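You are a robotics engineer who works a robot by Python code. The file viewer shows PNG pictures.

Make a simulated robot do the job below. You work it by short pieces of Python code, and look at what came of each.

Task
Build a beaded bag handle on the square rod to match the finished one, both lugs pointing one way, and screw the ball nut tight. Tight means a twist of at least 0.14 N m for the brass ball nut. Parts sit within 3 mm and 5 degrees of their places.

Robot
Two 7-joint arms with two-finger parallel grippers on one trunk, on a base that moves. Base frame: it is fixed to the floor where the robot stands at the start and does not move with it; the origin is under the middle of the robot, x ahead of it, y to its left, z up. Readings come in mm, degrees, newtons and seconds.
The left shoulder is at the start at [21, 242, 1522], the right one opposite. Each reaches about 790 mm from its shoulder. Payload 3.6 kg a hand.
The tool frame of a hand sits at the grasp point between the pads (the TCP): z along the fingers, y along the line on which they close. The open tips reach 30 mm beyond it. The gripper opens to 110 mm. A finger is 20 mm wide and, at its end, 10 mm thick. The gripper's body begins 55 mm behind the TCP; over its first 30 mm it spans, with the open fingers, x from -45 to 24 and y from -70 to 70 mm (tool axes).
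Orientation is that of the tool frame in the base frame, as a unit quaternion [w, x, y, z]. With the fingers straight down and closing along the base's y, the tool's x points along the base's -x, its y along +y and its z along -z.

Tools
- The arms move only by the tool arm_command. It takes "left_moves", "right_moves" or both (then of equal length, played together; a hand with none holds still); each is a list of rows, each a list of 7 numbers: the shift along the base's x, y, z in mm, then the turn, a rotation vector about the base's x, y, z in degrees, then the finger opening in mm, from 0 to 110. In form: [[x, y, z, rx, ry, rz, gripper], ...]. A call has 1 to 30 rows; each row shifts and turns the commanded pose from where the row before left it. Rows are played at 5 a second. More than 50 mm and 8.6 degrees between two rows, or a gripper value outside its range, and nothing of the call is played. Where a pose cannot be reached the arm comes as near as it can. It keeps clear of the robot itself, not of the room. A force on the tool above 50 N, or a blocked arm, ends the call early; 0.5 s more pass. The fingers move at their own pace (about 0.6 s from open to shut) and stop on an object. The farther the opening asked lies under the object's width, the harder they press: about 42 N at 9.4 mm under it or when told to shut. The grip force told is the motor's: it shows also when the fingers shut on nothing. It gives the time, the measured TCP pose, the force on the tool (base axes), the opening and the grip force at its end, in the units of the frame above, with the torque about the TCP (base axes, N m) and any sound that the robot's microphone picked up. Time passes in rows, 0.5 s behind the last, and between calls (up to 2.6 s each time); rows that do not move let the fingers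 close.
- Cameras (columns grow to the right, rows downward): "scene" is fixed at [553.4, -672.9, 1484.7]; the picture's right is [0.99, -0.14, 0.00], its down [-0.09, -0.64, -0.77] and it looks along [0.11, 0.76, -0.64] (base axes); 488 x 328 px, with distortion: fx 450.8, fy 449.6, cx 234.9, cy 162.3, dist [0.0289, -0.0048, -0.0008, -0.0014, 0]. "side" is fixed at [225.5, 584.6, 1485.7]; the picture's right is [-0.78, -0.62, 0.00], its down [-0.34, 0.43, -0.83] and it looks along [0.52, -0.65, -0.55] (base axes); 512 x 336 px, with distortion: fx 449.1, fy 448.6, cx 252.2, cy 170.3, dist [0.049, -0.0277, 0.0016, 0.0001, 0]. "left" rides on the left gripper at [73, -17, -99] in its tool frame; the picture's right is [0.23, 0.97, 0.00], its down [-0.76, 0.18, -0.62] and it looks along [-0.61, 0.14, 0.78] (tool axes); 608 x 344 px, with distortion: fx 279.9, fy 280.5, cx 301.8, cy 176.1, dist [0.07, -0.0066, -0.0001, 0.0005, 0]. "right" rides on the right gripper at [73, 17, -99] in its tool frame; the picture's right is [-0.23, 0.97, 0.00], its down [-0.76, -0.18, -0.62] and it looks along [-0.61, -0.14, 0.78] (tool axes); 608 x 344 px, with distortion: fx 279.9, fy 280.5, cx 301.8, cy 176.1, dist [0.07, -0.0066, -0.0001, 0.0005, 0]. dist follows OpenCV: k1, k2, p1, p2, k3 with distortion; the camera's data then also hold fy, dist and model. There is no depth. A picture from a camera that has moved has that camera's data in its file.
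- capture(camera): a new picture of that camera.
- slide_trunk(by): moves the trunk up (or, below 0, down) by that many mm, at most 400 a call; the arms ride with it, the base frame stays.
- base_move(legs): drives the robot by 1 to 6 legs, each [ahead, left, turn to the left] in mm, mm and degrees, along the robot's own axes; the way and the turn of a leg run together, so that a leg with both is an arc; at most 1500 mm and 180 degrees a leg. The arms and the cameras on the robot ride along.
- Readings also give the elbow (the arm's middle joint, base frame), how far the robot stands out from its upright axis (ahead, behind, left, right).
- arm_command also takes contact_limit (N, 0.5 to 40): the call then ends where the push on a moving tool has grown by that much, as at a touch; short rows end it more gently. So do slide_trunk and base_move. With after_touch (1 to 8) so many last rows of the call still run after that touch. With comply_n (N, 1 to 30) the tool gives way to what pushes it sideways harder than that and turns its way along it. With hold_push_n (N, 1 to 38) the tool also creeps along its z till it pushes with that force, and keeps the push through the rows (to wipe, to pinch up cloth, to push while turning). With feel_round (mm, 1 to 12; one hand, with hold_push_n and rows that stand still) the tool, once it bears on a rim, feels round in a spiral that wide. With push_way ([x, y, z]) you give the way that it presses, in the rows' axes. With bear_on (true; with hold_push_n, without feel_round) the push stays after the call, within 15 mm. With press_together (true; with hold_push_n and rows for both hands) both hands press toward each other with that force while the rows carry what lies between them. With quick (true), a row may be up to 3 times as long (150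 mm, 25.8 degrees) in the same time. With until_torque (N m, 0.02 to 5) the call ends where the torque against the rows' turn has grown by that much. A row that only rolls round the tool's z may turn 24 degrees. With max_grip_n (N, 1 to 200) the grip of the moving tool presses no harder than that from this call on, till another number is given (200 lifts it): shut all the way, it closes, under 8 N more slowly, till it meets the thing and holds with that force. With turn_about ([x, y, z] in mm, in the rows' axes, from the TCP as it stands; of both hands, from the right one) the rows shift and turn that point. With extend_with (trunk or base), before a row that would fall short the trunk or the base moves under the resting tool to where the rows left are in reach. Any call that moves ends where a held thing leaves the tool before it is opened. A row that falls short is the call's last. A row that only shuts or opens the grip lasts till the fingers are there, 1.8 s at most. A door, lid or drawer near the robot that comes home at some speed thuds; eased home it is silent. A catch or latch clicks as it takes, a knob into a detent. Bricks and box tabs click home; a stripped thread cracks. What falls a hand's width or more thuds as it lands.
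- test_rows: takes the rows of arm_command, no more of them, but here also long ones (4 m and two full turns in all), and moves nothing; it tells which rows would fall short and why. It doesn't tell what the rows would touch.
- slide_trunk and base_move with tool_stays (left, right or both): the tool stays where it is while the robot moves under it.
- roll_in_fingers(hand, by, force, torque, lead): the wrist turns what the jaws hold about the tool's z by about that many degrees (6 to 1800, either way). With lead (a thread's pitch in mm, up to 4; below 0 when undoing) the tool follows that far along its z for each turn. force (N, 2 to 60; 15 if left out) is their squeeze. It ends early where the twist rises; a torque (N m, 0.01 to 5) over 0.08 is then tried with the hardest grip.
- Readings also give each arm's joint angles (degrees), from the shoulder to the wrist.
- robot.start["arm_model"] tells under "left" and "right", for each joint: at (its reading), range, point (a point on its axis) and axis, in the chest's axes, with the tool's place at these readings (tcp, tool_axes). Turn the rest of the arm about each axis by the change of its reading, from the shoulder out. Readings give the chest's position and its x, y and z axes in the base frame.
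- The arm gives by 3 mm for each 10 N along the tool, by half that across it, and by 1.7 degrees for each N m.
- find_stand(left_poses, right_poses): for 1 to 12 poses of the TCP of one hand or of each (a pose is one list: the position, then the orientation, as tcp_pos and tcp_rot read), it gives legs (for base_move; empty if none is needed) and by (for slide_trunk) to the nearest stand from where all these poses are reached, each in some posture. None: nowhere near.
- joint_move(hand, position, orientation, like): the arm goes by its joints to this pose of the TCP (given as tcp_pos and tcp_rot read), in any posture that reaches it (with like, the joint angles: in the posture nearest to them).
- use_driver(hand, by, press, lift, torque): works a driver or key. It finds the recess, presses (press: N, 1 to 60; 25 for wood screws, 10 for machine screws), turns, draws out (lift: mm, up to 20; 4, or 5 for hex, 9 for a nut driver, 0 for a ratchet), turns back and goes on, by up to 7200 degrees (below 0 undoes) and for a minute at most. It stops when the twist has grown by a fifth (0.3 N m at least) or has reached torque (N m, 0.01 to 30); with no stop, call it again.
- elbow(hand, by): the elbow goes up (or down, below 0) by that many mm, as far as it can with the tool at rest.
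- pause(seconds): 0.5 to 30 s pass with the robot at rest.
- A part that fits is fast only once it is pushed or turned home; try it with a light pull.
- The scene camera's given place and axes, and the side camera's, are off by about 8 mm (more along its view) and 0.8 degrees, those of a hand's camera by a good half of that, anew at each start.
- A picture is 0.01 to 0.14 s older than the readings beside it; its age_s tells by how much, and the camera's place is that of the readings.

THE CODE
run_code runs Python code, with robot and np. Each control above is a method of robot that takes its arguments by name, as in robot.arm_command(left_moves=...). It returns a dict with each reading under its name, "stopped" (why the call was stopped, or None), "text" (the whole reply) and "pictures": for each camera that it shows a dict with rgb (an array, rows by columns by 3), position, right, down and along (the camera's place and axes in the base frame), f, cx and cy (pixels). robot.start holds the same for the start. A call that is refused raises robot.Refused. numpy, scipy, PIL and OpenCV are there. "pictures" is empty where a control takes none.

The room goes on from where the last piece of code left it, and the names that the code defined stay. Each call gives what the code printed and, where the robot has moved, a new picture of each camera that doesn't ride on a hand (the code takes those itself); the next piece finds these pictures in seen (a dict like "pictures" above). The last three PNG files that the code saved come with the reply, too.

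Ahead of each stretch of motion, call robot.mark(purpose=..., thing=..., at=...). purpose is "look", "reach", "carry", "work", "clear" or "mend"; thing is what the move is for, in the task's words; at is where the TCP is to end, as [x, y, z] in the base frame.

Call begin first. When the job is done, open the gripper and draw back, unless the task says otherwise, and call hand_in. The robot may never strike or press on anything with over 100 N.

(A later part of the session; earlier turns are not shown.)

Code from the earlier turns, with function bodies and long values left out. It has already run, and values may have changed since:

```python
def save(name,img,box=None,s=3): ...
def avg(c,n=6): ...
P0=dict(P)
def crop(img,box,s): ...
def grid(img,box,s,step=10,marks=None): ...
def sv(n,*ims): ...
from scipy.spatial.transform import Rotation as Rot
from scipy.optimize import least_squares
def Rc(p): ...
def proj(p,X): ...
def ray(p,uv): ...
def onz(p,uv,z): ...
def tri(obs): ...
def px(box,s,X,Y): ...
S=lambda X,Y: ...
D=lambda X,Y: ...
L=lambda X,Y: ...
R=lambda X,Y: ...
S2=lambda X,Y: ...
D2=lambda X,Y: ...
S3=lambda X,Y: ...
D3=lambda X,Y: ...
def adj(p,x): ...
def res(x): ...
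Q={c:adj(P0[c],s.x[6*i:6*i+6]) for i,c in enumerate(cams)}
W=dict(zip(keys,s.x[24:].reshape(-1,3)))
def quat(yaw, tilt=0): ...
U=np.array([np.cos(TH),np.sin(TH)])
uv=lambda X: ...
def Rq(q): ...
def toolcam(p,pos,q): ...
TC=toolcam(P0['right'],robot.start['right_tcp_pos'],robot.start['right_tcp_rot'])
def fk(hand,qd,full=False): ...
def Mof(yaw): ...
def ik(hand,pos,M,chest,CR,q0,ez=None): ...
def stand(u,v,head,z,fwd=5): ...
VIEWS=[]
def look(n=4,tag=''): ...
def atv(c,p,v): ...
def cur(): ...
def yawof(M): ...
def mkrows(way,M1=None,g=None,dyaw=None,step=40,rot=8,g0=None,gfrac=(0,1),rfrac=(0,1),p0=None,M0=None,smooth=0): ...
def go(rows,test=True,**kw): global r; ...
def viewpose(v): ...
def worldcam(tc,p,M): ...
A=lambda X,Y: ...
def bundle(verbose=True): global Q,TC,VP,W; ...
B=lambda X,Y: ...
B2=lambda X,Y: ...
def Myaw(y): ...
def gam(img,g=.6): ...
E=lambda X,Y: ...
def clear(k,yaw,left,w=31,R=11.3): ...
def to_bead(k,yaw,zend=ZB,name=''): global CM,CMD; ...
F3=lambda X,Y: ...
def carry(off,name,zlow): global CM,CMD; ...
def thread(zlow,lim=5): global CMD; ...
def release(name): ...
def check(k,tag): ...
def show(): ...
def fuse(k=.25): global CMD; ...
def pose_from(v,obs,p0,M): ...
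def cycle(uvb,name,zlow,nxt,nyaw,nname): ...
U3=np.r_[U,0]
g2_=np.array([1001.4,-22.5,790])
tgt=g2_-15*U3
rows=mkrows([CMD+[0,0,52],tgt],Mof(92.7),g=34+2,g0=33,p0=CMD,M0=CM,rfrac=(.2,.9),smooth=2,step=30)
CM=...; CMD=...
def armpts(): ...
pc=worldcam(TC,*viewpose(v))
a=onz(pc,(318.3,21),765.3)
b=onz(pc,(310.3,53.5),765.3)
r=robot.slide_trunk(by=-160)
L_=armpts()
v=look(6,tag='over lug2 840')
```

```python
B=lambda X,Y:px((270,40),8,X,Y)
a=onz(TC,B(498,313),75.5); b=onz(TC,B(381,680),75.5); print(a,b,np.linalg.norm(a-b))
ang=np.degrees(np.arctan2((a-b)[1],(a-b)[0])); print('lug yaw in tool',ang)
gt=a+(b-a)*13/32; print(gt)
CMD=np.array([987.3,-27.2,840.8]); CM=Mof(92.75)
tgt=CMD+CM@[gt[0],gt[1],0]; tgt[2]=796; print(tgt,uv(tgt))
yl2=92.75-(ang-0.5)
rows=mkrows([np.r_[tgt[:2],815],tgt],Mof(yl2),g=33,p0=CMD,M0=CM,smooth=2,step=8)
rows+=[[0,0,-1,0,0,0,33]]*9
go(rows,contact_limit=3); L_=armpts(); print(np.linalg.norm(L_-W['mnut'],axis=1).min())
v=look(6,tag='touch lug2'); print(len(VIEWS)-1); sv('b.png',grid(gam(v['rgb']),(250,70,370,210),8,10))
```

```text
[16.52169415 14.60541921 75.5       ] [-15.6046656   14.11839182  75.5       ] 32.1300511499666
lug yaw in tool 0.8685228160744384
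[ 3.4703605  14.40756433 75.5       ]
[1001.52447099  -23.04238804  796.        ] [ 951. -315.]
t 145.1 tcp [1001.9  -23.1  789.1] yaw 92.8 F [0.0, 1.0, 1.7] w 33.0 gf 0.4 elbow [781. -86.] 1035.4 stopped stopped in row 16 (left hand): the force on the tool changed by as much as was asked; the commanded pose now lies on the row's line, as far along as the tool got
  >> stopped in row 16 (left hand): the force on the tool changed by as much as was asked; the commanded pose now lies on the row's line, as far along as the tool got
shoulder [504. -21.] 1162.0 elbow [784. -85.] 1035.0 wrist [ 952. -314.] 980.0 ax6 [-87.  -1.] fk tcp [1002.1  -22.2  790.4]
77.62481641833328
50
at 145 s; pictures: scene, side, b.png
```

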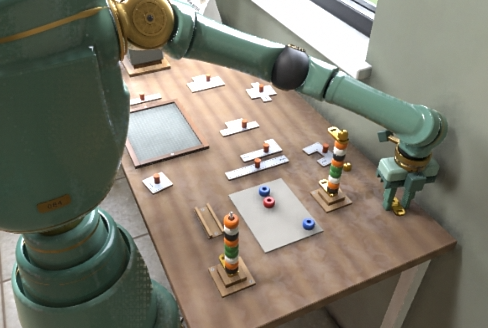

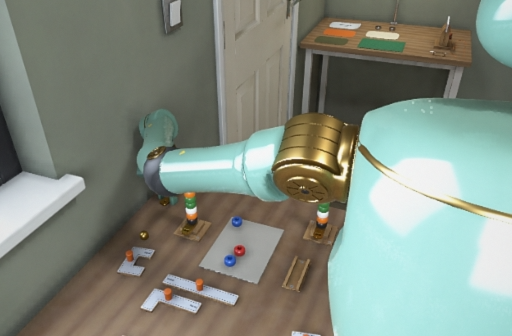

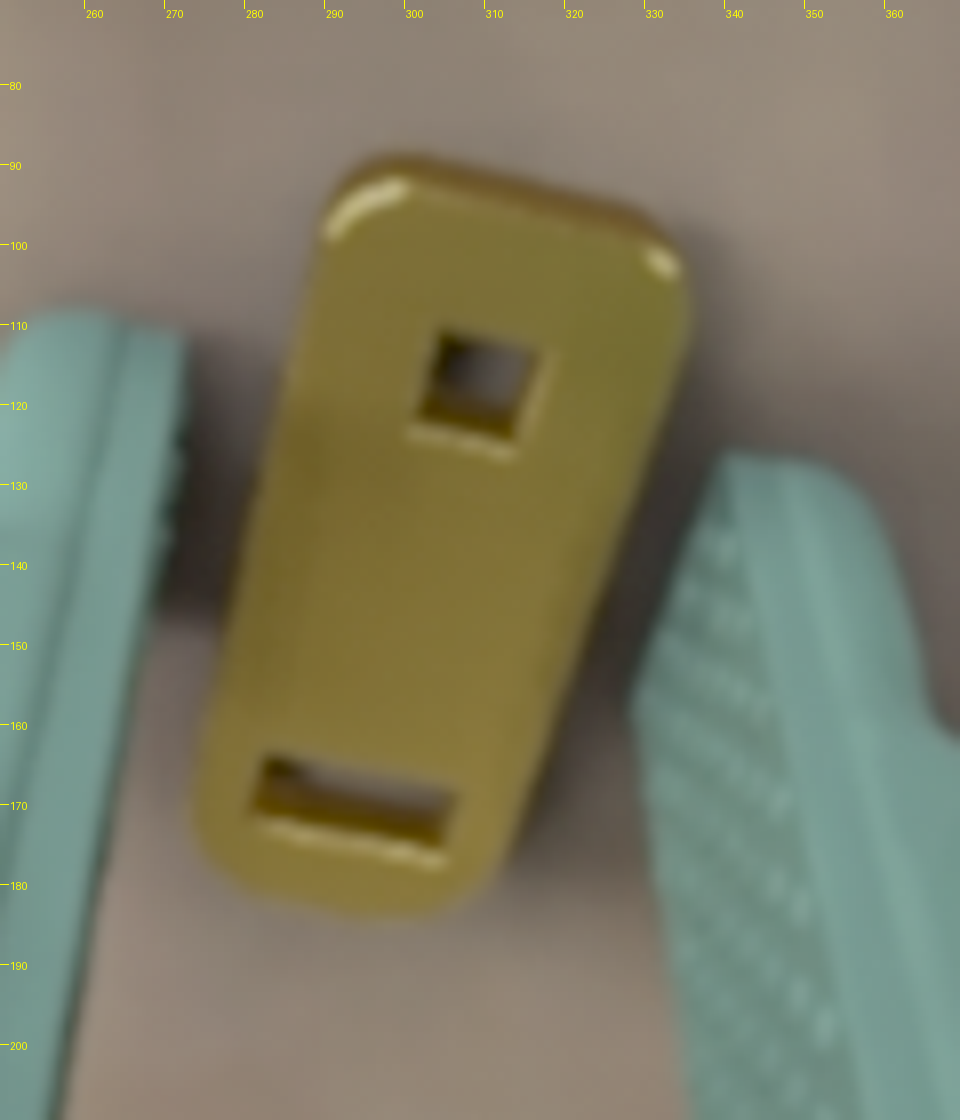

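```python
go([[0,0,0,0,0,0,0]],test=False)
assert 19<r['left_grip_width']<23
CMD=np.array([1001.7,-23.1,789.3]); CM=Mof(92.6)
Y2=-72.3; M2=Mof(Y2)
tgt=np.r_[W['tip'][:2],985]-M2@[13,28,0]
robot.mark(purpose='carry',thing='second lug',at=list(np.r_[W['tip'][:2],957]-M2@[13,0,0]))
a=CMD+[0,0,12]; b=CMD-25*U3+[0,0,120]; c=CMD-90*U3+[0,0,200]
rows=[[0,0,4,0,0,0,0],[0,0,8,0,0,0,0]]+mkrows([b,c],CM,g=0,p0=a,M0=CM,smooth=2,step=28)+mkrows([tgt],M2,g=0,p0=c,M0=CM,dyaw=Y2-92.6,step=28,rot=8.4)
print(len(rows))
if go(rows) and not r['stopped']: CMD=tgt; CM=M2
print(CMD,r['left_joint angles'])
v=look(6,tag='lug2 before rod'); print(len(VIEWS)-1); sv('a.png',grid(v['rgb'],(0,0,608,344),2,20)); sv('b.png',grid(gam(v['rgb'],.8),(265,0,405,190),7,10))
```

```text
t 145.7 tcp [1002.2  -22.7  789.2] yaw 92.8 F [0.9, -0.6, 1.4] w 20.6 gf 42.3 elbow [781. -86.] 1035.4 stopped None
30
t 152.2 tcp [ 633.8 -138.2  986. ] yaw -72.4 F [0.8, 0.0, -1.1] w 20.6 gf 42.2 elbow [ 781. -146.] 1085.3 stopped None
[ 635.04259843 -139.82557166  985.        ] [65.0, 62.3, -46.1, 131.2, 140.1, -140.2, -67.9]
51
at 152 s; pictures: scene, side, a.png, b.png
```

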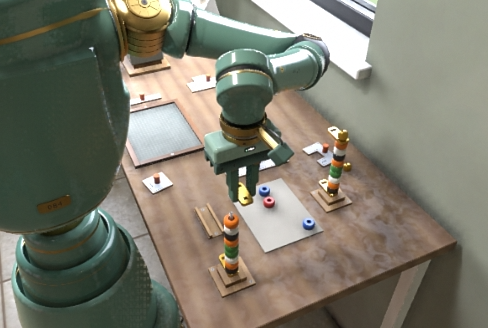

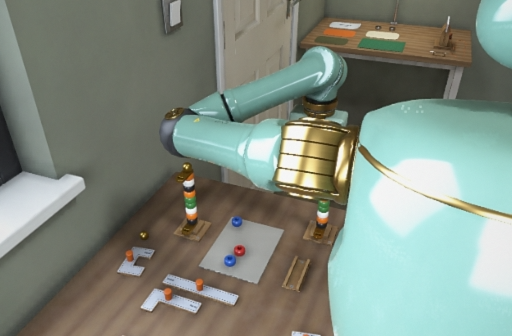

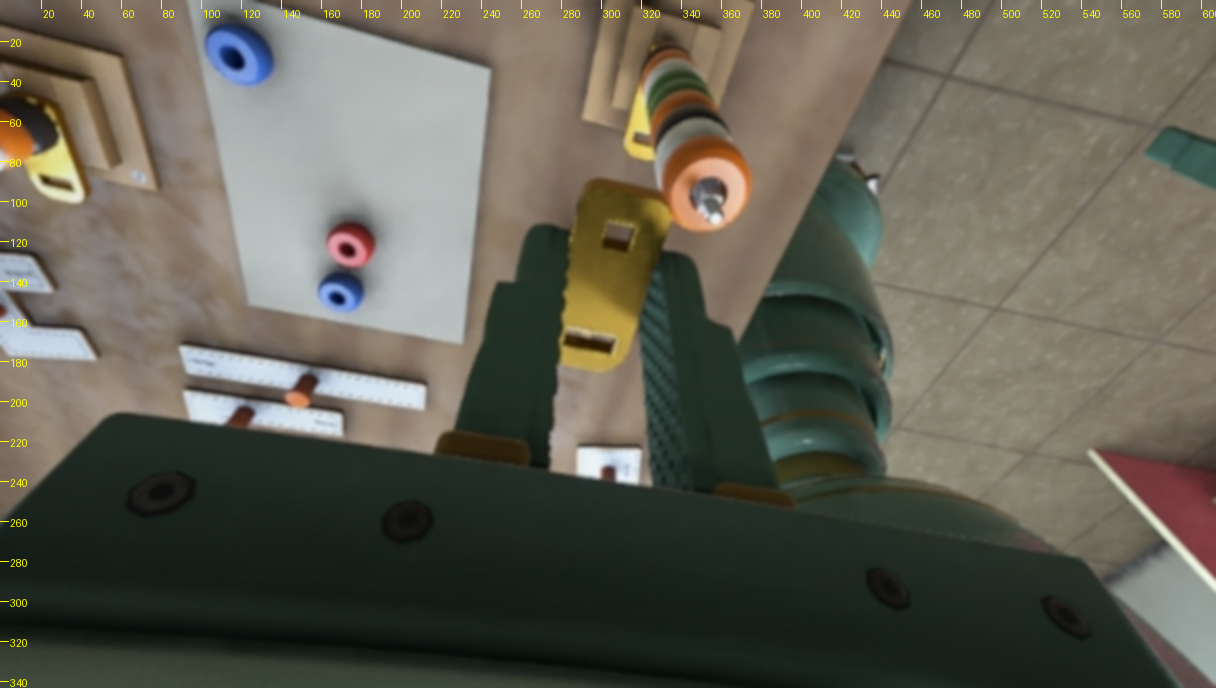

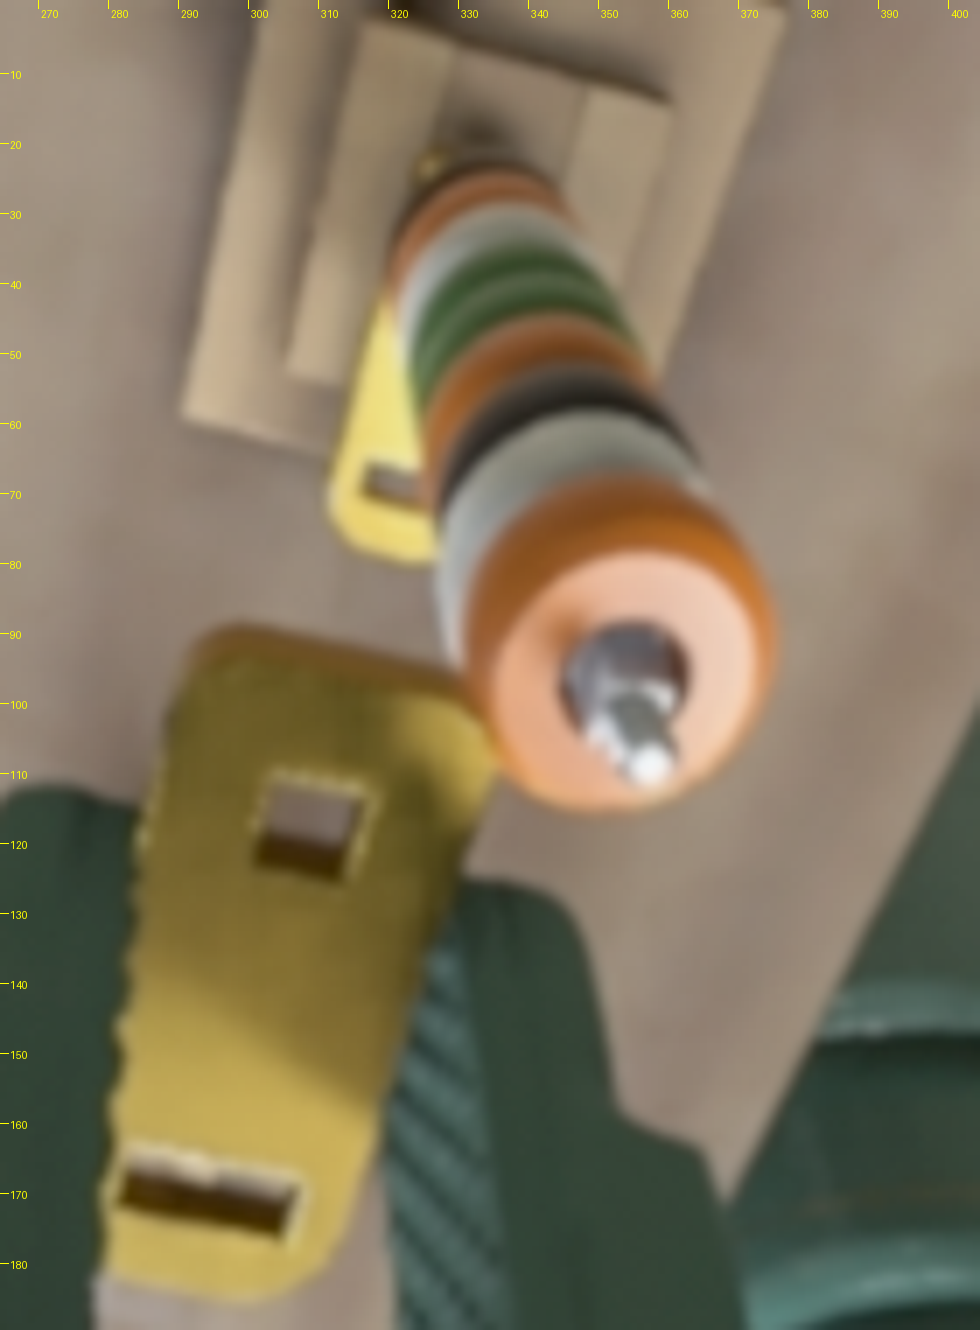

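```python
B=lambda X,Y:px((265,0),7,X,Y)
hc=onz(TC,[B(272,778),B(366,795),B(345,884),B(254,863)],24.3); print(hc.round(2),hc.mean(0))
sl=onz(TC,[B(128,1148),B(303,1181),B(285,1242),B(114,1206)],24.3); print(sl.mean(0),np.degrees(np.arctan2(*(hc.mean(0)-sl.mean(0))[1::-1])))
for z in (43,44,45): print(z,onz(TC,B(649,765),z).round(2),onz(TC,B(625,681),z+14).round(2))
A2=lambda X,Y:px((0,0),2,X,Y)
p0,M0=viewpose(VIEWS[51]); pp=pose_from(None,[('b2',A2(234,58)),('r',A2(347,249)),('b1',A2(338,298)),('matB',A2(491,69)),('matA',A2(463,344)),('tip',B(649,765))],p0,M0); print(p0,pp,(W['tip']-pp)@M0,yawof(M0))
# bottom lug direction, in the view after the first bead and the last view before
for i in [k for k,v in enumerate(VIEWS) if v['tag'] in('k1 released','9 beads')]: print(i,VIEWS[i]['tag'])
sv('a.png',grid(gam(VIEWS[47]['rgb'],.8),(262,0,352,60),12,5))
```

```text
[[16.28 -3.34 24.3 ]
 [16.53  3.06 24.3 ]
 [ 9.79  3.39 24.3 ]
 [ 9.92 -3.09 24.3 ]] [1.31271653e+01 4.06202318e-03 2.43000000e+01]
[-18.84686634  -0.08652246  24.3       ] 0.16232217876432187
43 [14.99 26.55 43.  ] [15.6  26.45 57.  ]
44 [14.57 26.86 44.  ] [15.22 26.74 58.  ]
45 [14.15 27.17 45.  ] [14.85 27.02 59.  ]
[ 634.00799394 -138.28248277  986.07283723] [ 634.03643779 -138.94405542  986.38539186] [14.10505085 27.15792349 45.07627593] -72.53841593670944
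22 k1 released
47 9 beads
at 152 s; pictures: a.png
```

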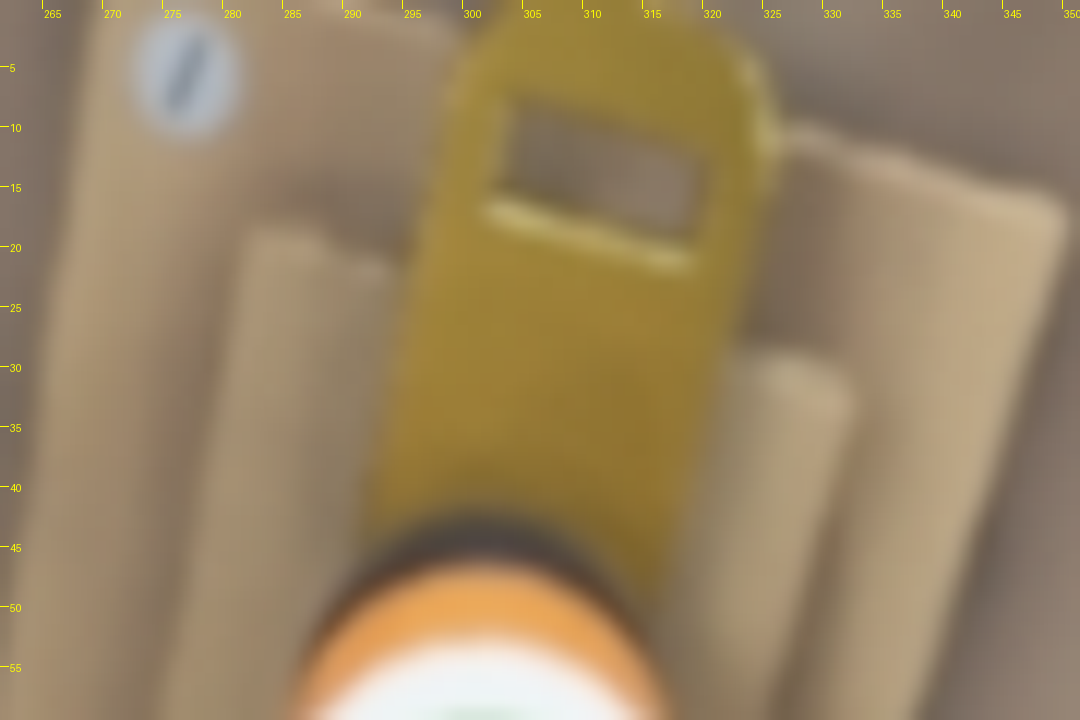

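```python
p0,M0_=viewpose(VIEWS[47]); pp=pose_from(None,[('scr1',(276.8,5.7)),('scr2',(322.5,86.5)),('tip',(302,164.5))],p0,M0_); pc=worldcam(TC,pp,M0_)
s_=onz(pc,(311.5,13.9),784); d=s_-(W['scr1']+W['scr2'])/2; print('bottom lug',np.degrees(np.arctan2(d[1],d[0])),np.linalg.norm(d[:2]))
e=onz(pc,[(299,10),(291.3,43),(325,20),(316.5,50)],784); print(np.degrees(np.arctan2(*(e[0]-e[1])[1::-1])),np.degrees(np.arctan2(*(e[2]-e[3])[1::-1])))
d=M0@np.array([14.3-13.1,27.05,13.2])
go([list(d*[.5,.5,.25])+[0,0,0,0],list(d*[.4,.4,.4])+[0,0,0,0],list(d*[.1,.1,.35])+[0,0,0,0]]); CMD=np.array([634.1,-139,986])+d; print(CMD)
v=look(6,tag='lug2 over tip'); print(len(VIEWS)-1)
sv('a.png',grid(gam(v['rgb'],.8),(280,60,345,135),14,5,marks=[proj(TC,[13.1,0,31.6])]))
```

```text
bottom lug 106.89212090102116 32.09253028668729
105.22214788512751 105.83395144988849
t 153.2 tcp [ 609.8 -149.5  973.8] yaw -72.3 F [-0.3, 0.6, -0.9] w 20.6 gf 42.8 elbow [ 770. -166.] 1078.1 stopped None
[ 608.64430984 -148.31255822  972.85973372]
52
at 153 s; pictures: scene, side, a.png
```

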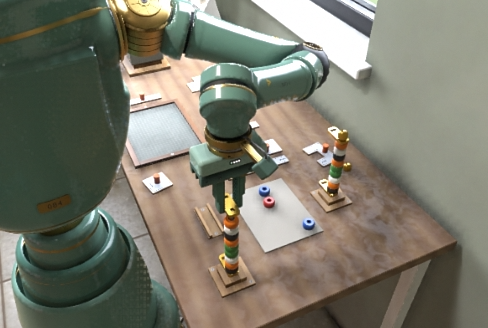

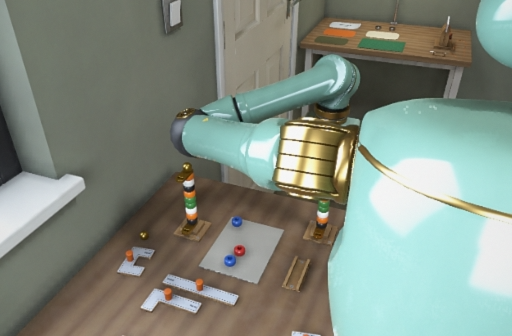

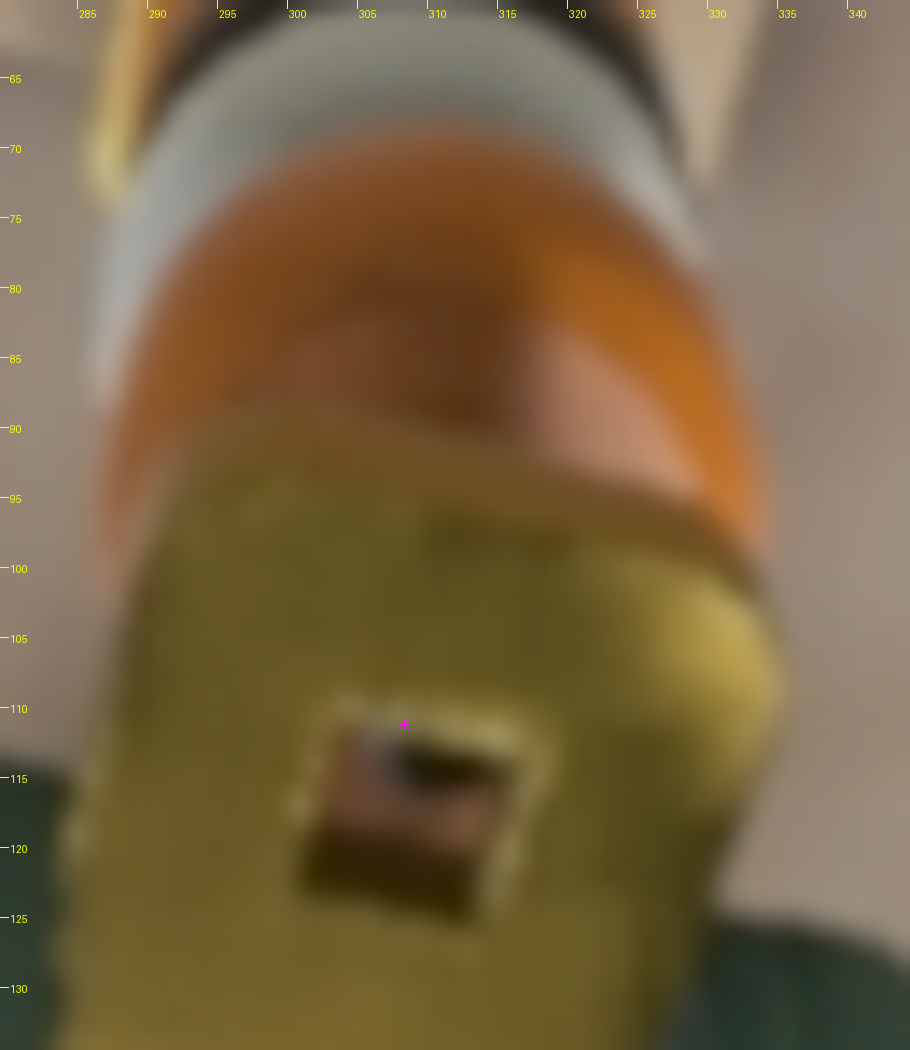

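```python
t=onz(TC,(310.5,112.8),32.0); print(t)
d=M2@np.array([t[0]-13.1,t[1]-0.05,0]); print(d)
rows=[list(d)+[0,0,0,0]]+[[0,0,-2,0,0,0,0]]*5+[[0,0,-1,0,0,0,0]]*11
go(rows,contact_limit=3); CMD=CMD+d
v=look(6,tag='lug2 on'); print(len(VIEWS)-1)
sv('a.png',grid(gam(v['rgb'],.8),(270,60,345,190),8,5),grid(gam(seen['scene']['rgb'],1),(205,180,265,300),8,10) if False else grid(gam(robot.capture(camera='scene')['pictures']['scene']['rgb'],.9),(205,180,265,300),8,10))
```

```text
[12.34441164  1.2714361  32.        ]
[-1.39333897  0.34846297  0.        ]
t 156.4 tcp [ 608.6 -148.5  958.2] yaw -72.3 F [0.5, 0.3, 0.4] w 20.6 gf 41.8 elbow [ 767. -164.] 1064.4 stopped stopped in row 14 (left hand): the force on the tool changed by as much as was asked; the commanded pose now lies on the row's line, as far along as the tool got
  >> stopped in row 14 (left hand): the force on the tool changed by as much as was asked; the commanded pose now lies on the row's line, as far along as the tool got
53
at 157 s; pictures: scene, side, a.png
```

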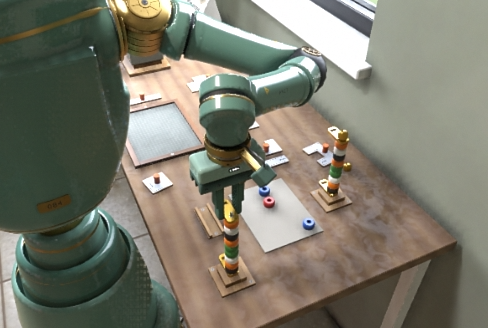

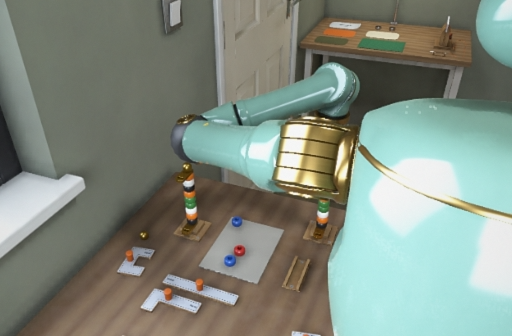

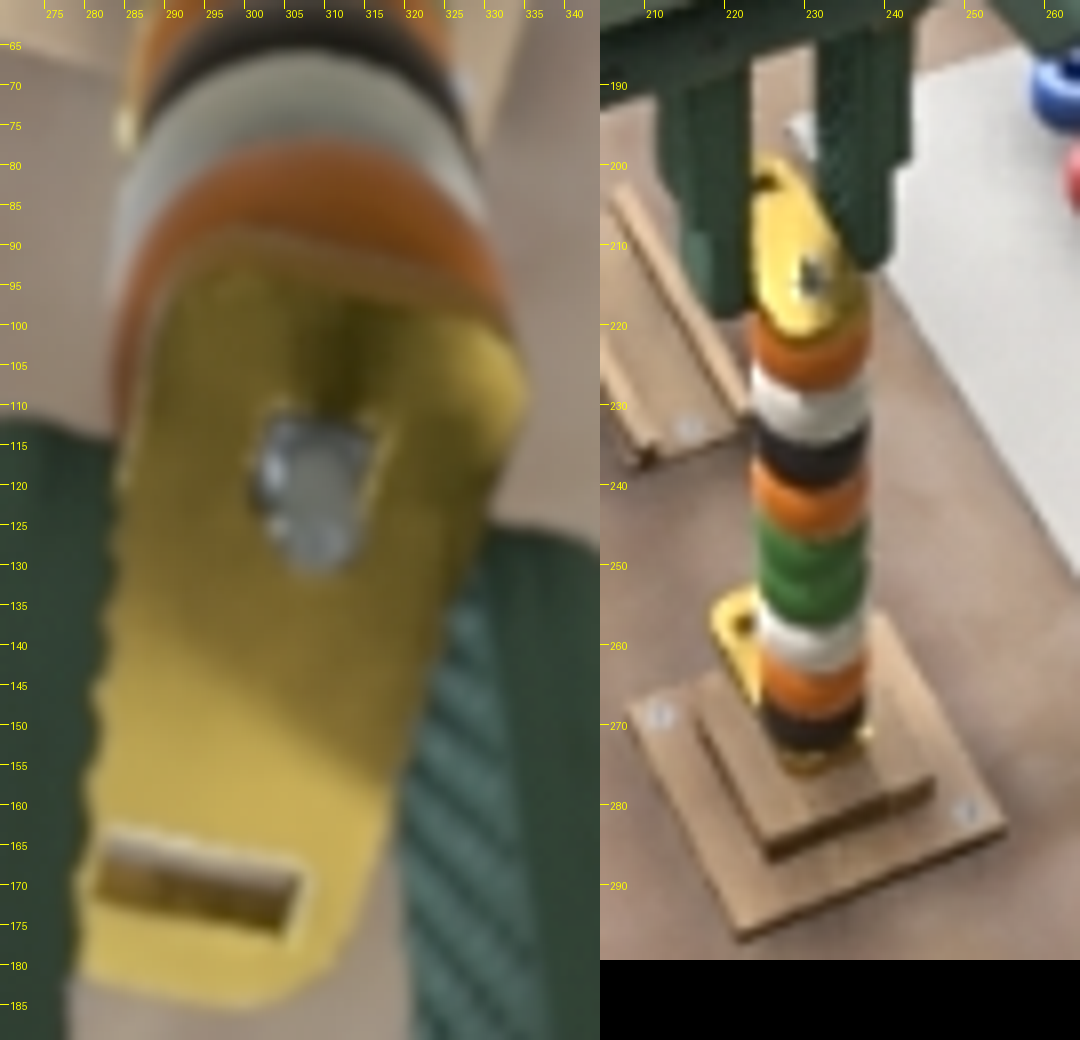

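```python
print(onz(TC,(308.3,128),16))
CMD=np.array([607.9,-148.3,957.5]); CM=M2
robot.mark(purpose='clear',thing='second lug',at=list(CMD+[0,0,40]))
go([[0,0,0,0,0,0,33]],test=False)
v=look(4,tag='lug2 released'); i0=grid(gam(v['rgb'],.8),(260,40,360,200),6,10)
NUT=np.array([934.6,114.3,769.5])
robot.mark(purpose='reach',thing='ball nut',at=[934.6,114.3,793])
a=CMD+[0,0,10]; tgt=np.r_[NUT[:2],835]
mid=np.r_[CMD[:2]+.72*(NUT[:2]-CMD[:2]),1015]
rows=[[0,0,10,0,0,0,33]]+mkrows([CMD+[0,0,55],mid],Mof(107),g=33,p0=a,M0=CM,dyaw=107-Y2,smooth=2,step=28,rot=8.55,rfrac=(.0,1))
rows2=mkrows([np.r_[NUT[:2],1012],tgt+[0,0,12]],Mof(107),g=33,p0=mid,M0=Mof(107),smooth=2,step=38)+[[0,0,-12,0,0,0,33]]
print(len(rows),len(rows2)); print(np.round(rows[:4],1))
print(robot.test_rows(left_moves=(rows+rows2)[:30])['text'])
sv('a.png',i0)
```

```text
[12.49377746 -0.15925365 16.        ]
t 157.3 tcp [ 608.4 -148.5  958.3] yaw -72.3 F [-0.1, 0.5, 0.2] w 32.7 gf 0.0 elbow [ 767. -164.] 1064.4 stopped None
22 8
[[ 0.   0.  10.   0.   0.   0.  33. ]
 [ 0.   0.  16.1  0.   0.   8.5 33. ]
 [ 1.9  1.5 15.6  0.   0.   8.5 33. ]
 [ 8.4  6.8 11.   0.   0.   8.5 33. ]]
every row is in reach
at 157 s; pictures: scene, side, a.png
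```

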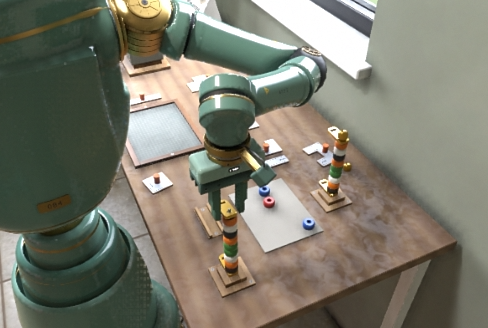

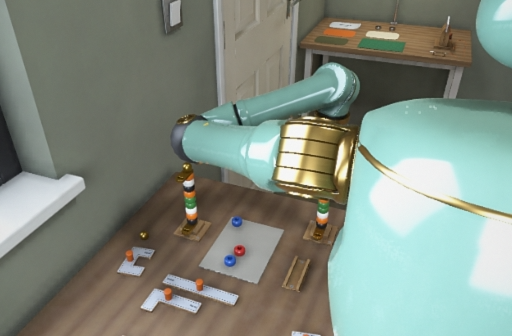

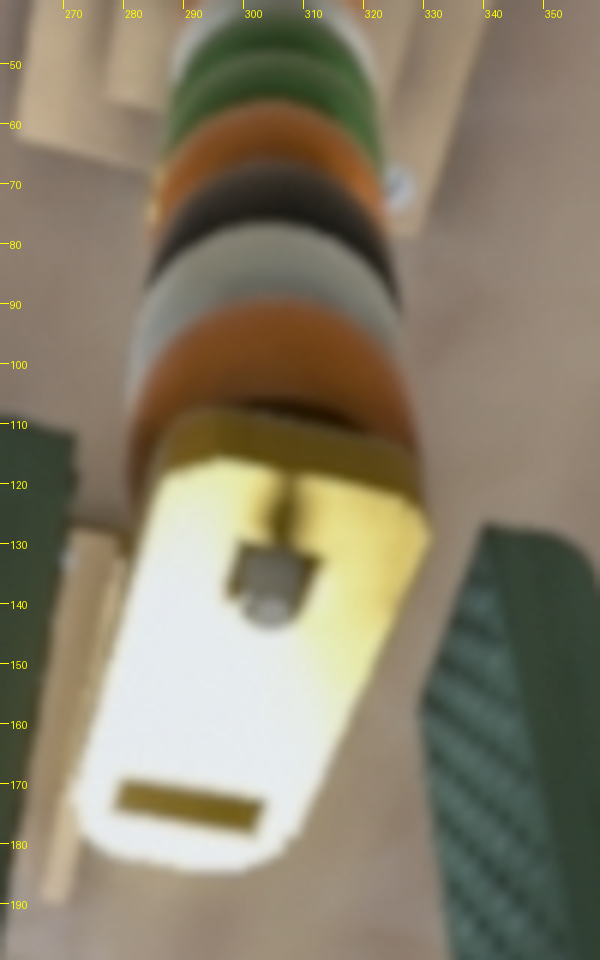

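```python
v=look(6,tag='lug2 released b'); print(len(VIEWS)-1)
sc=avg('scene'); sd=avg('side')
sv('a.png',grid(gam(VIEWS[53]['rgb'],.8),(260,0,360,200),5,10),grid(gam(VIEWS[54]['rgb'],.8),(260,0,360,200),5,10),grid(gam(v['rgb'],.8),(260,0,360,200),5,10))
sv('b.png',grid(gam(sc['rgb'],.9),(205,185,260,300),10,10),grid(gam(P0['scene']['rgb'],.9),(205,185,260,300),10,10))
```

```text
55
at 157 s; pictures: a.png, b.png
```

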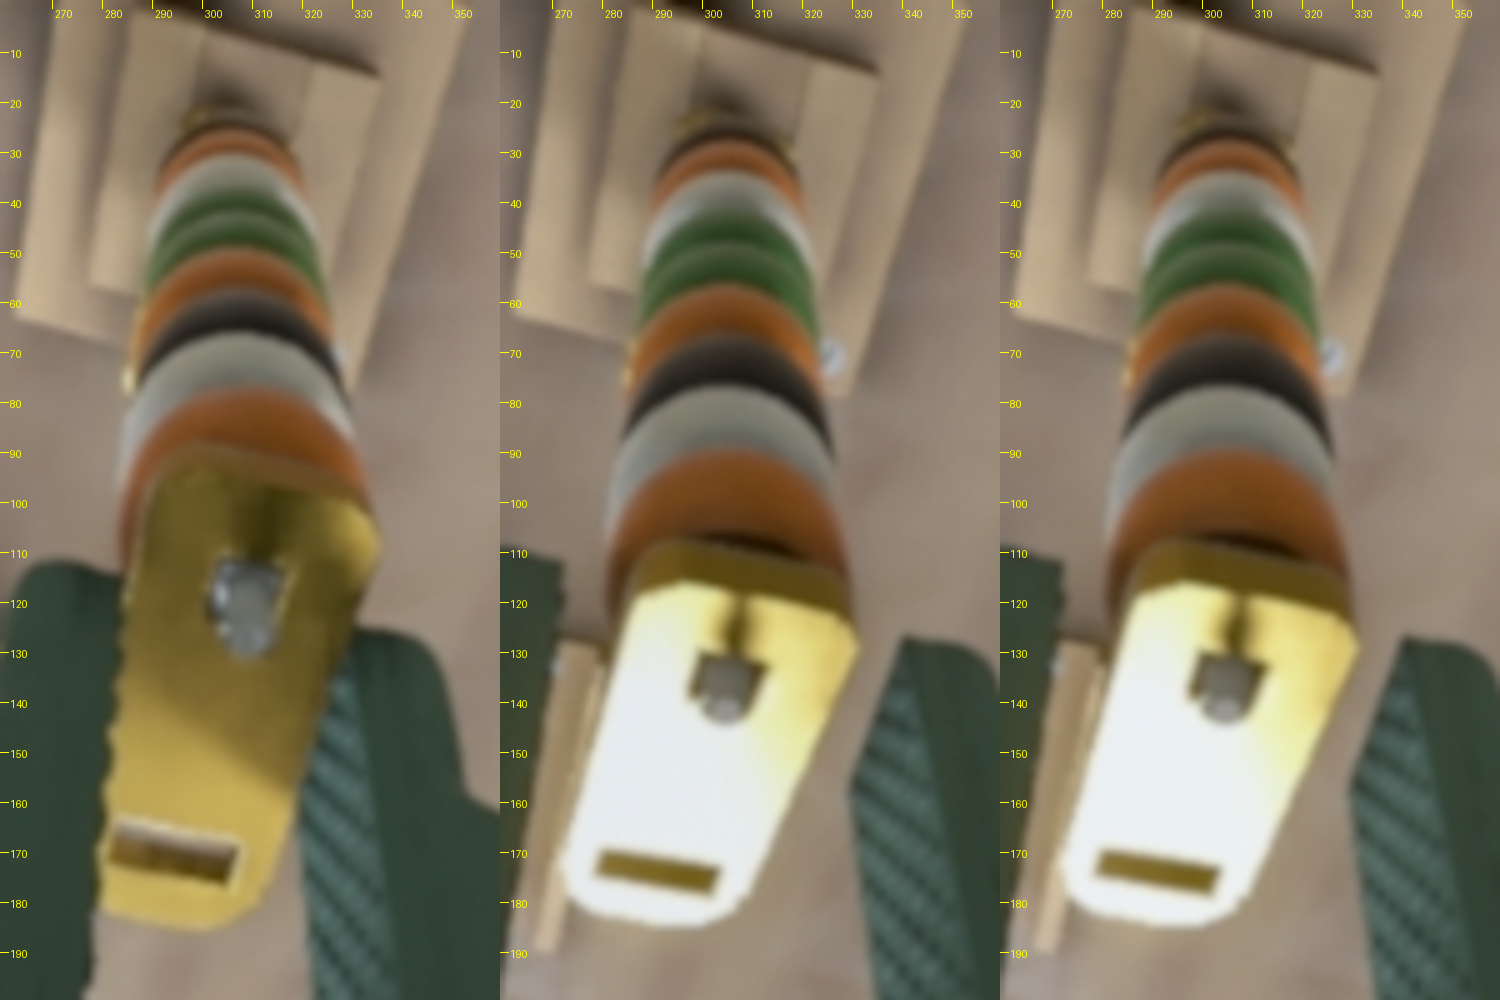

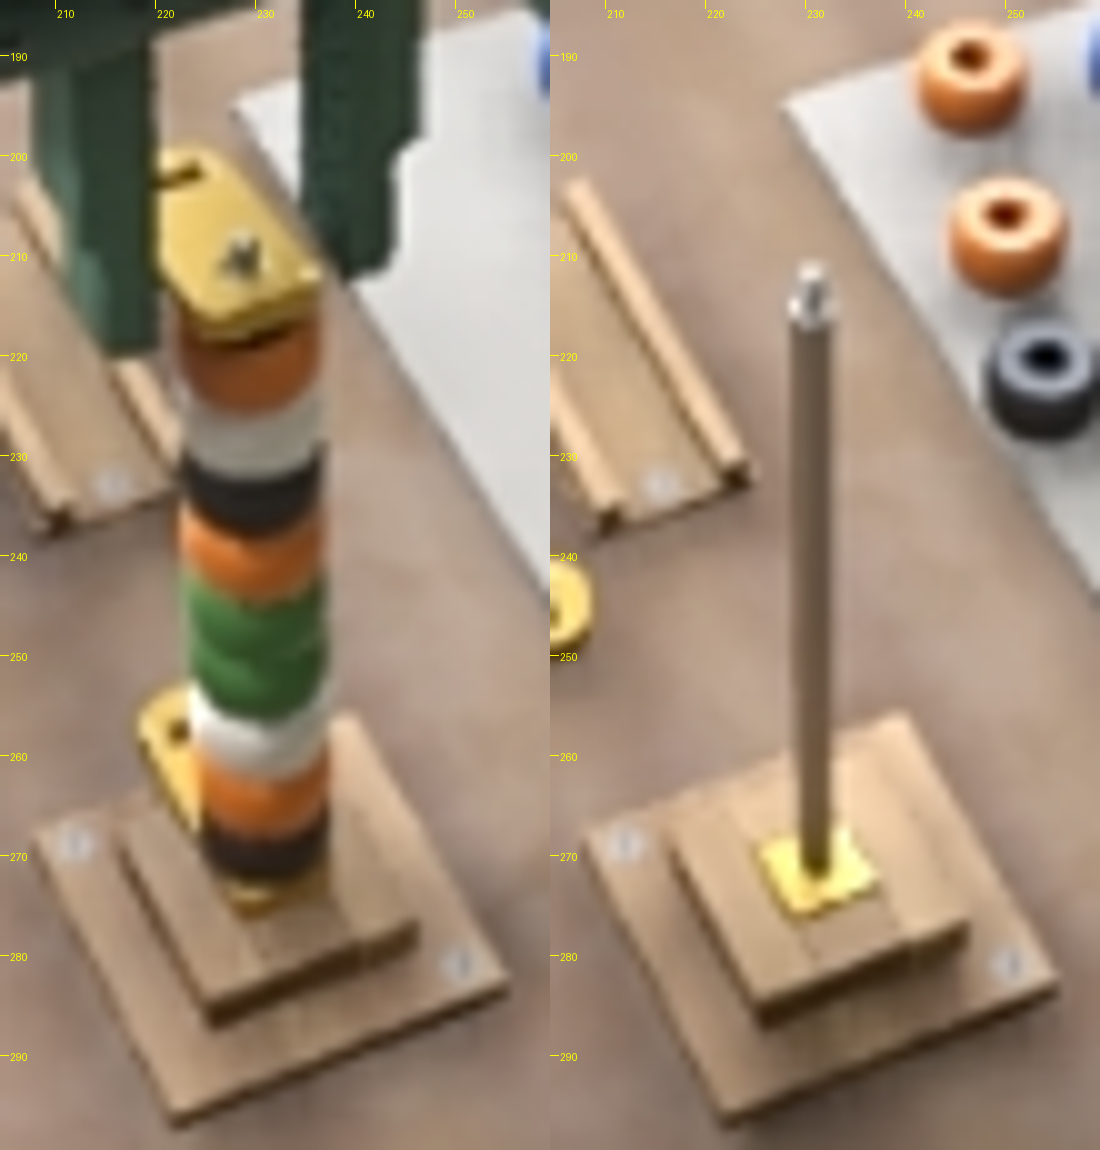

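```python
v=VIEWS[55]; p0,M0=viewpose(v)
pp=pose_from(None,[('scr1',(325.5,70.7))],(p0+CMD)/2,M0); pc=worldcam(TC,pp,M0); print(p0,pp)
tp=onz(pc,(304.4,141.2),941.3); print('tip',tp,'shift',uv(tp-W['tip']), tp-W['tip'],'scene px',proj(Q['scene'],tp),proj(Q['scene'],W['tip']))
model=np.array([[3.3,-3.3,0],[3.3,3.3,0],[-3.3,-3.3,0],[-28.9,-7.1,0],[-28.9,7.1,0],[-35.1,7.1,0],[-35.1,-7.1,0]])
obs=np.array([(299.5,129.3),(313.3,132.3),(297,139.7),(279.7,169.3),(304,172.8),(302,178.8),(278.2,174.7)])
def f(x):
    X=model@Rot.from_rotvec(np.radians(x[3:])).as_matrix().T+x[:3]; Xw=X@M0.T+pp
    return np.r_[((proj(TC,X)-obs)/.5).ravel(),(proj(Q['scene'],Xw[3:].mean(0))-(222.1,202.2))/.5]
s=least_squares(f,[7,0,22,0,15,0]); print(s.x.round(1),np.abs(s.fun).max(),s.x[:3]@M0.T+pp)
sv('a.png',grid(gam(v['rgb'],1.2),(265,100,340,190),12,5))
```

```text
[ 608.65495098 -148.60795971  958.24385634] [ 608.90089582 -148.25948381  957.76680509]
tip [ 610.55733425 -153.07595847  941.3       ] shift [1. 8.] [-1.7631725   7.64713815 -0.11353819] scene px [229.00355996 208.33053872] [230.62283482 211.44674631]
[ 5.3 -0.  20.9  2.7 14.8  0.7] 0.9808179704591566 [ 610.47933485 -153.42502563  936.83921822]
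at 157 s; pictures: a.png
```

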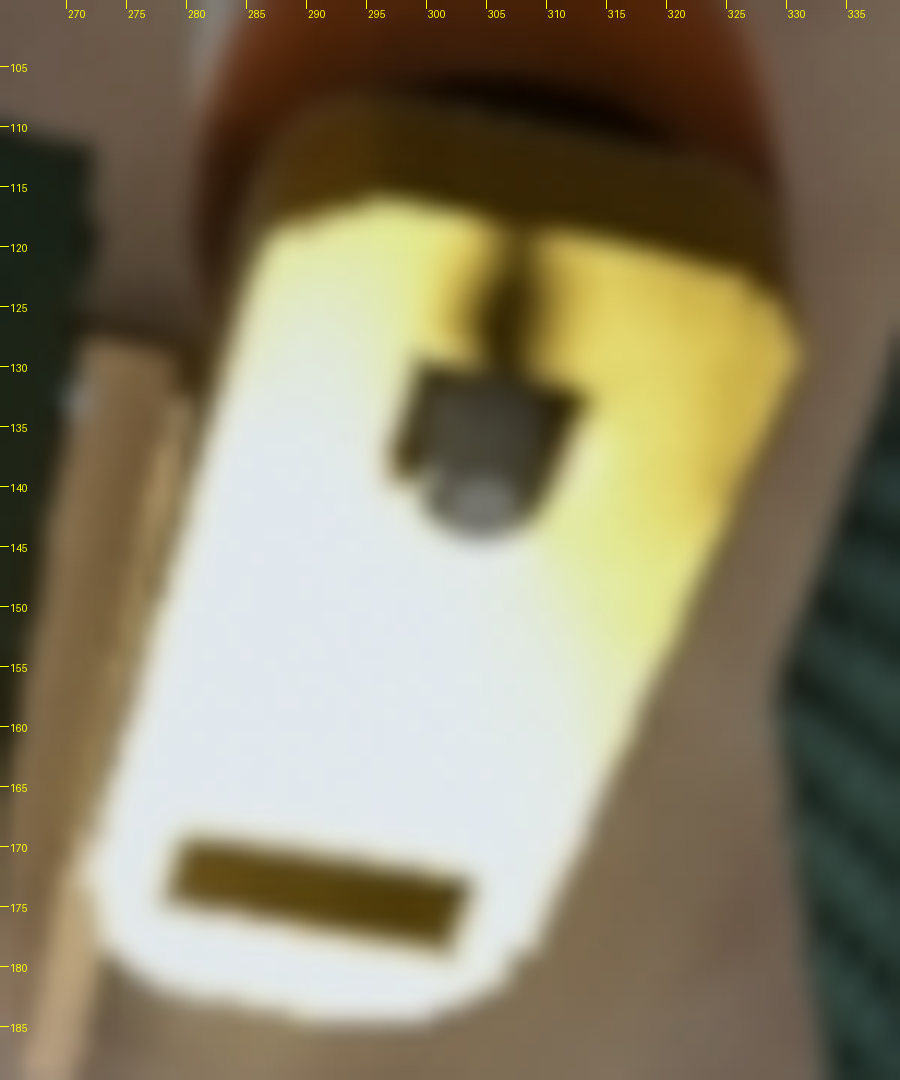

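```python
CMD=np.array([608.5,-148.3,957.8]); CM=M2
robot.mark(purpose='reach',thing='ball nut',at=[934.6,114.3,793])
a=CMD+[0,0,22]; tgt=np.r_[NUT[:2],835]
mid=np.r_[CMD[:2]+.72*(NUT[:2]-CMD[:2]),1015]
rows=[[0,0,22,0,0,0,33]]+mkrows([CMD+[0,0,55],mid],Mof(107),g=33,p0=a,M0=CM,dyaw=107-Y2,smooth=2,step=28,rot=8.55)
rows2=mkrows([np.r_[NUT[:2],1012],tgt+[0,0,12]],Mof(107),g=33,p0=mid,M0=Mof(107),smooth=2,step=38)+[[0,0,-12,0,0,0,33]]
rows=rows+rows2; print(len(rows))
if go(rows) and not r['stopped']: CMD=tgt; CM=Mof(107)
print(r['left_joint angles']); L_=armpts(); print(np.linalg.norm(L_-W['mnut'],axis=1).min(),np.linalg.norm(L_-W['mslotT'],axis=1).min())
v=look(6,tag='over nut'); print(len(VIEWS)-1); sv('a.png',grid(v['rgb'],(0,0,608,344),2,20)); sv('b.png',grid(gam(v['rgb'],.8),(265,60,345,150),12,5,marks=[proj(TC,[0,0,835-769.5])]))
```

```text
30
t 163.8 tcp [933.3 114.  833.6] yaw 106.8 F [0.2, 0.2, -0.3] w 32.7 gf 0.1 elbow [809.  53.] 1176.3 stopped None
[74.4, 105.1, -98.4, 90.3, 115.9, -67.1, -3.9]
shoulder [504. -22.] 1158.0 elbow [808.  53.] 1177.0 wrist [ 927. -163.] 1024.0 ax6 [-86.  -6.] fk tcp [933.4 115.2 834. ]
142.0410992618594 135.06321302831242
56
at 164 s; pictures: scene, side, a.png, b.png
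```

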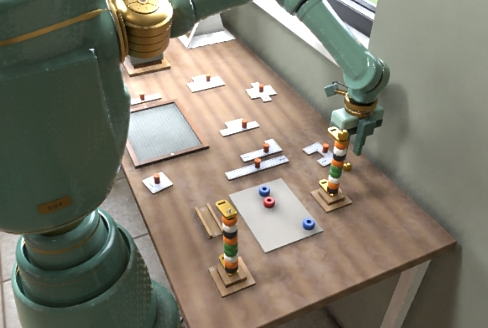

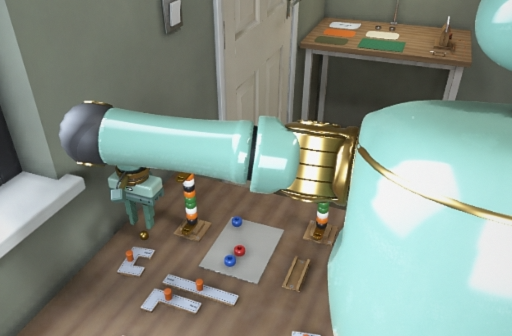

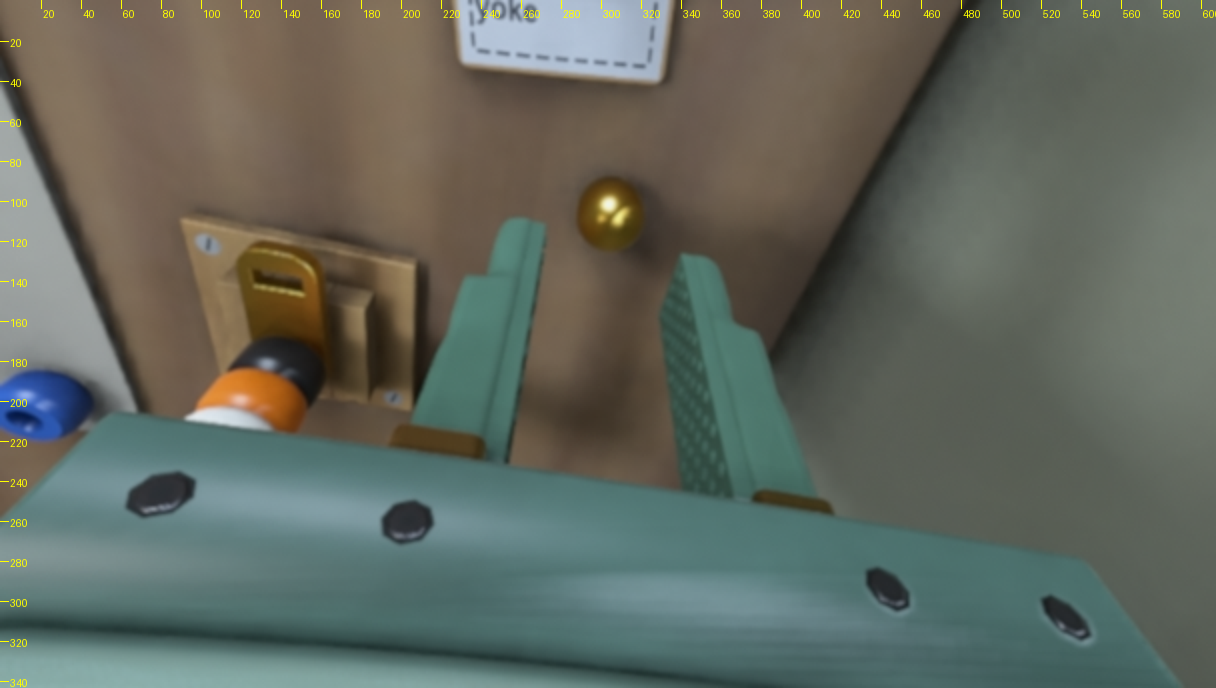

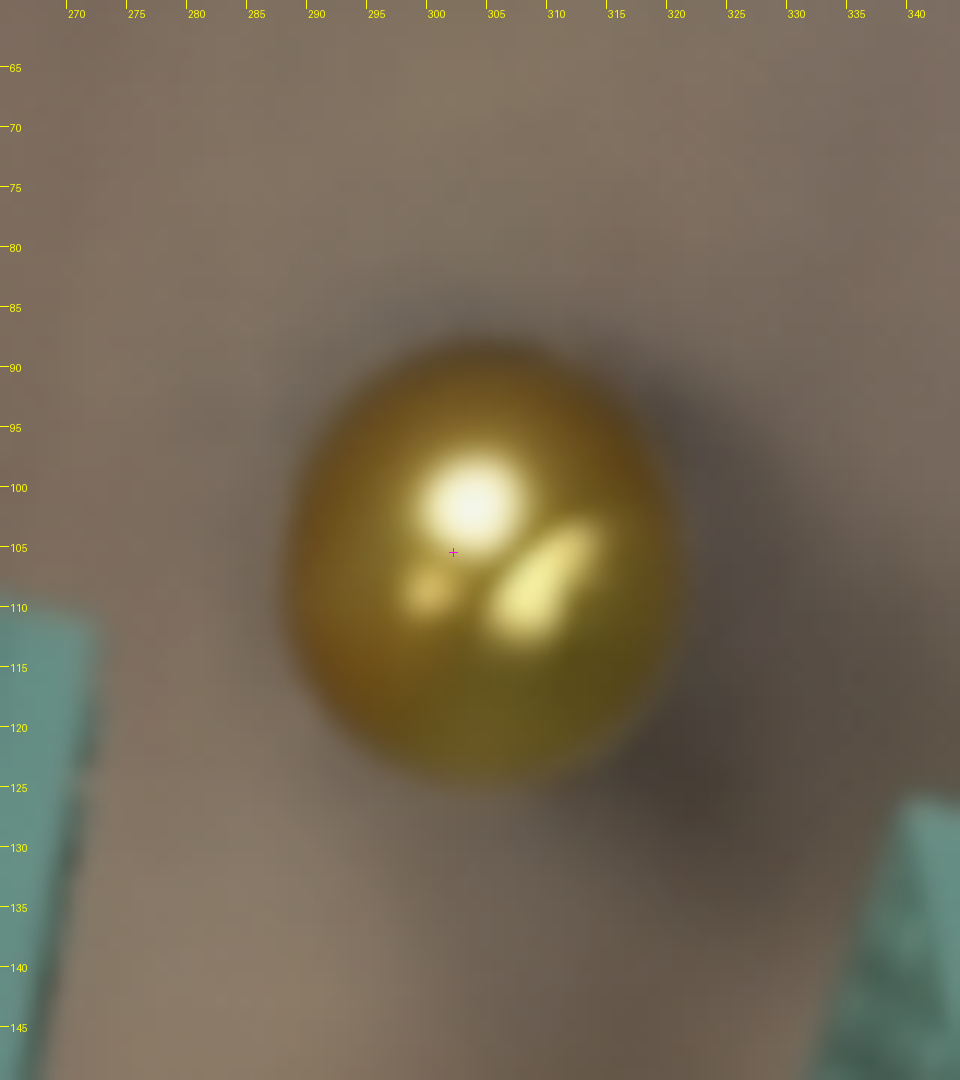

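```python
t=onz(TC,(304.7,106.8),64.8); print(t)
CMD=np.array([933.9,114.3,834.0])
d=CM@[t[0],t[1],0]; d[2]=793.3-CMD[2]
go([list(d*[.6,.6,.45])+[0,0,0,32],list(d*[.4,.4,.35])+[0,0,0,30],list(d*[0,0,.2])+[0,0,0,29]]); CMD=CMD+d; print(CMD)
v=look(6,tag='at nut'); print(len(VIEWS)-1); sv('b.png',grid(gam(v['rgb'],.8),(260,100,345,185),12,5,marks=[proj(TC,[0,0,793.3-769.2])]))
```

```text
[-0.14229011  1.53561635 64.8       ]
t 164.9 tcp [935.8 115.4 793.8] yaw 106.8 F [0.4, -0.7, -0.7] w 29.8 gf 0.1 elbow [812.  28.] 1163.7 stopped None
[935.41011882 114.61289806 793.3       ]
57
at 165 s; pictures: scene, side, b.png
```

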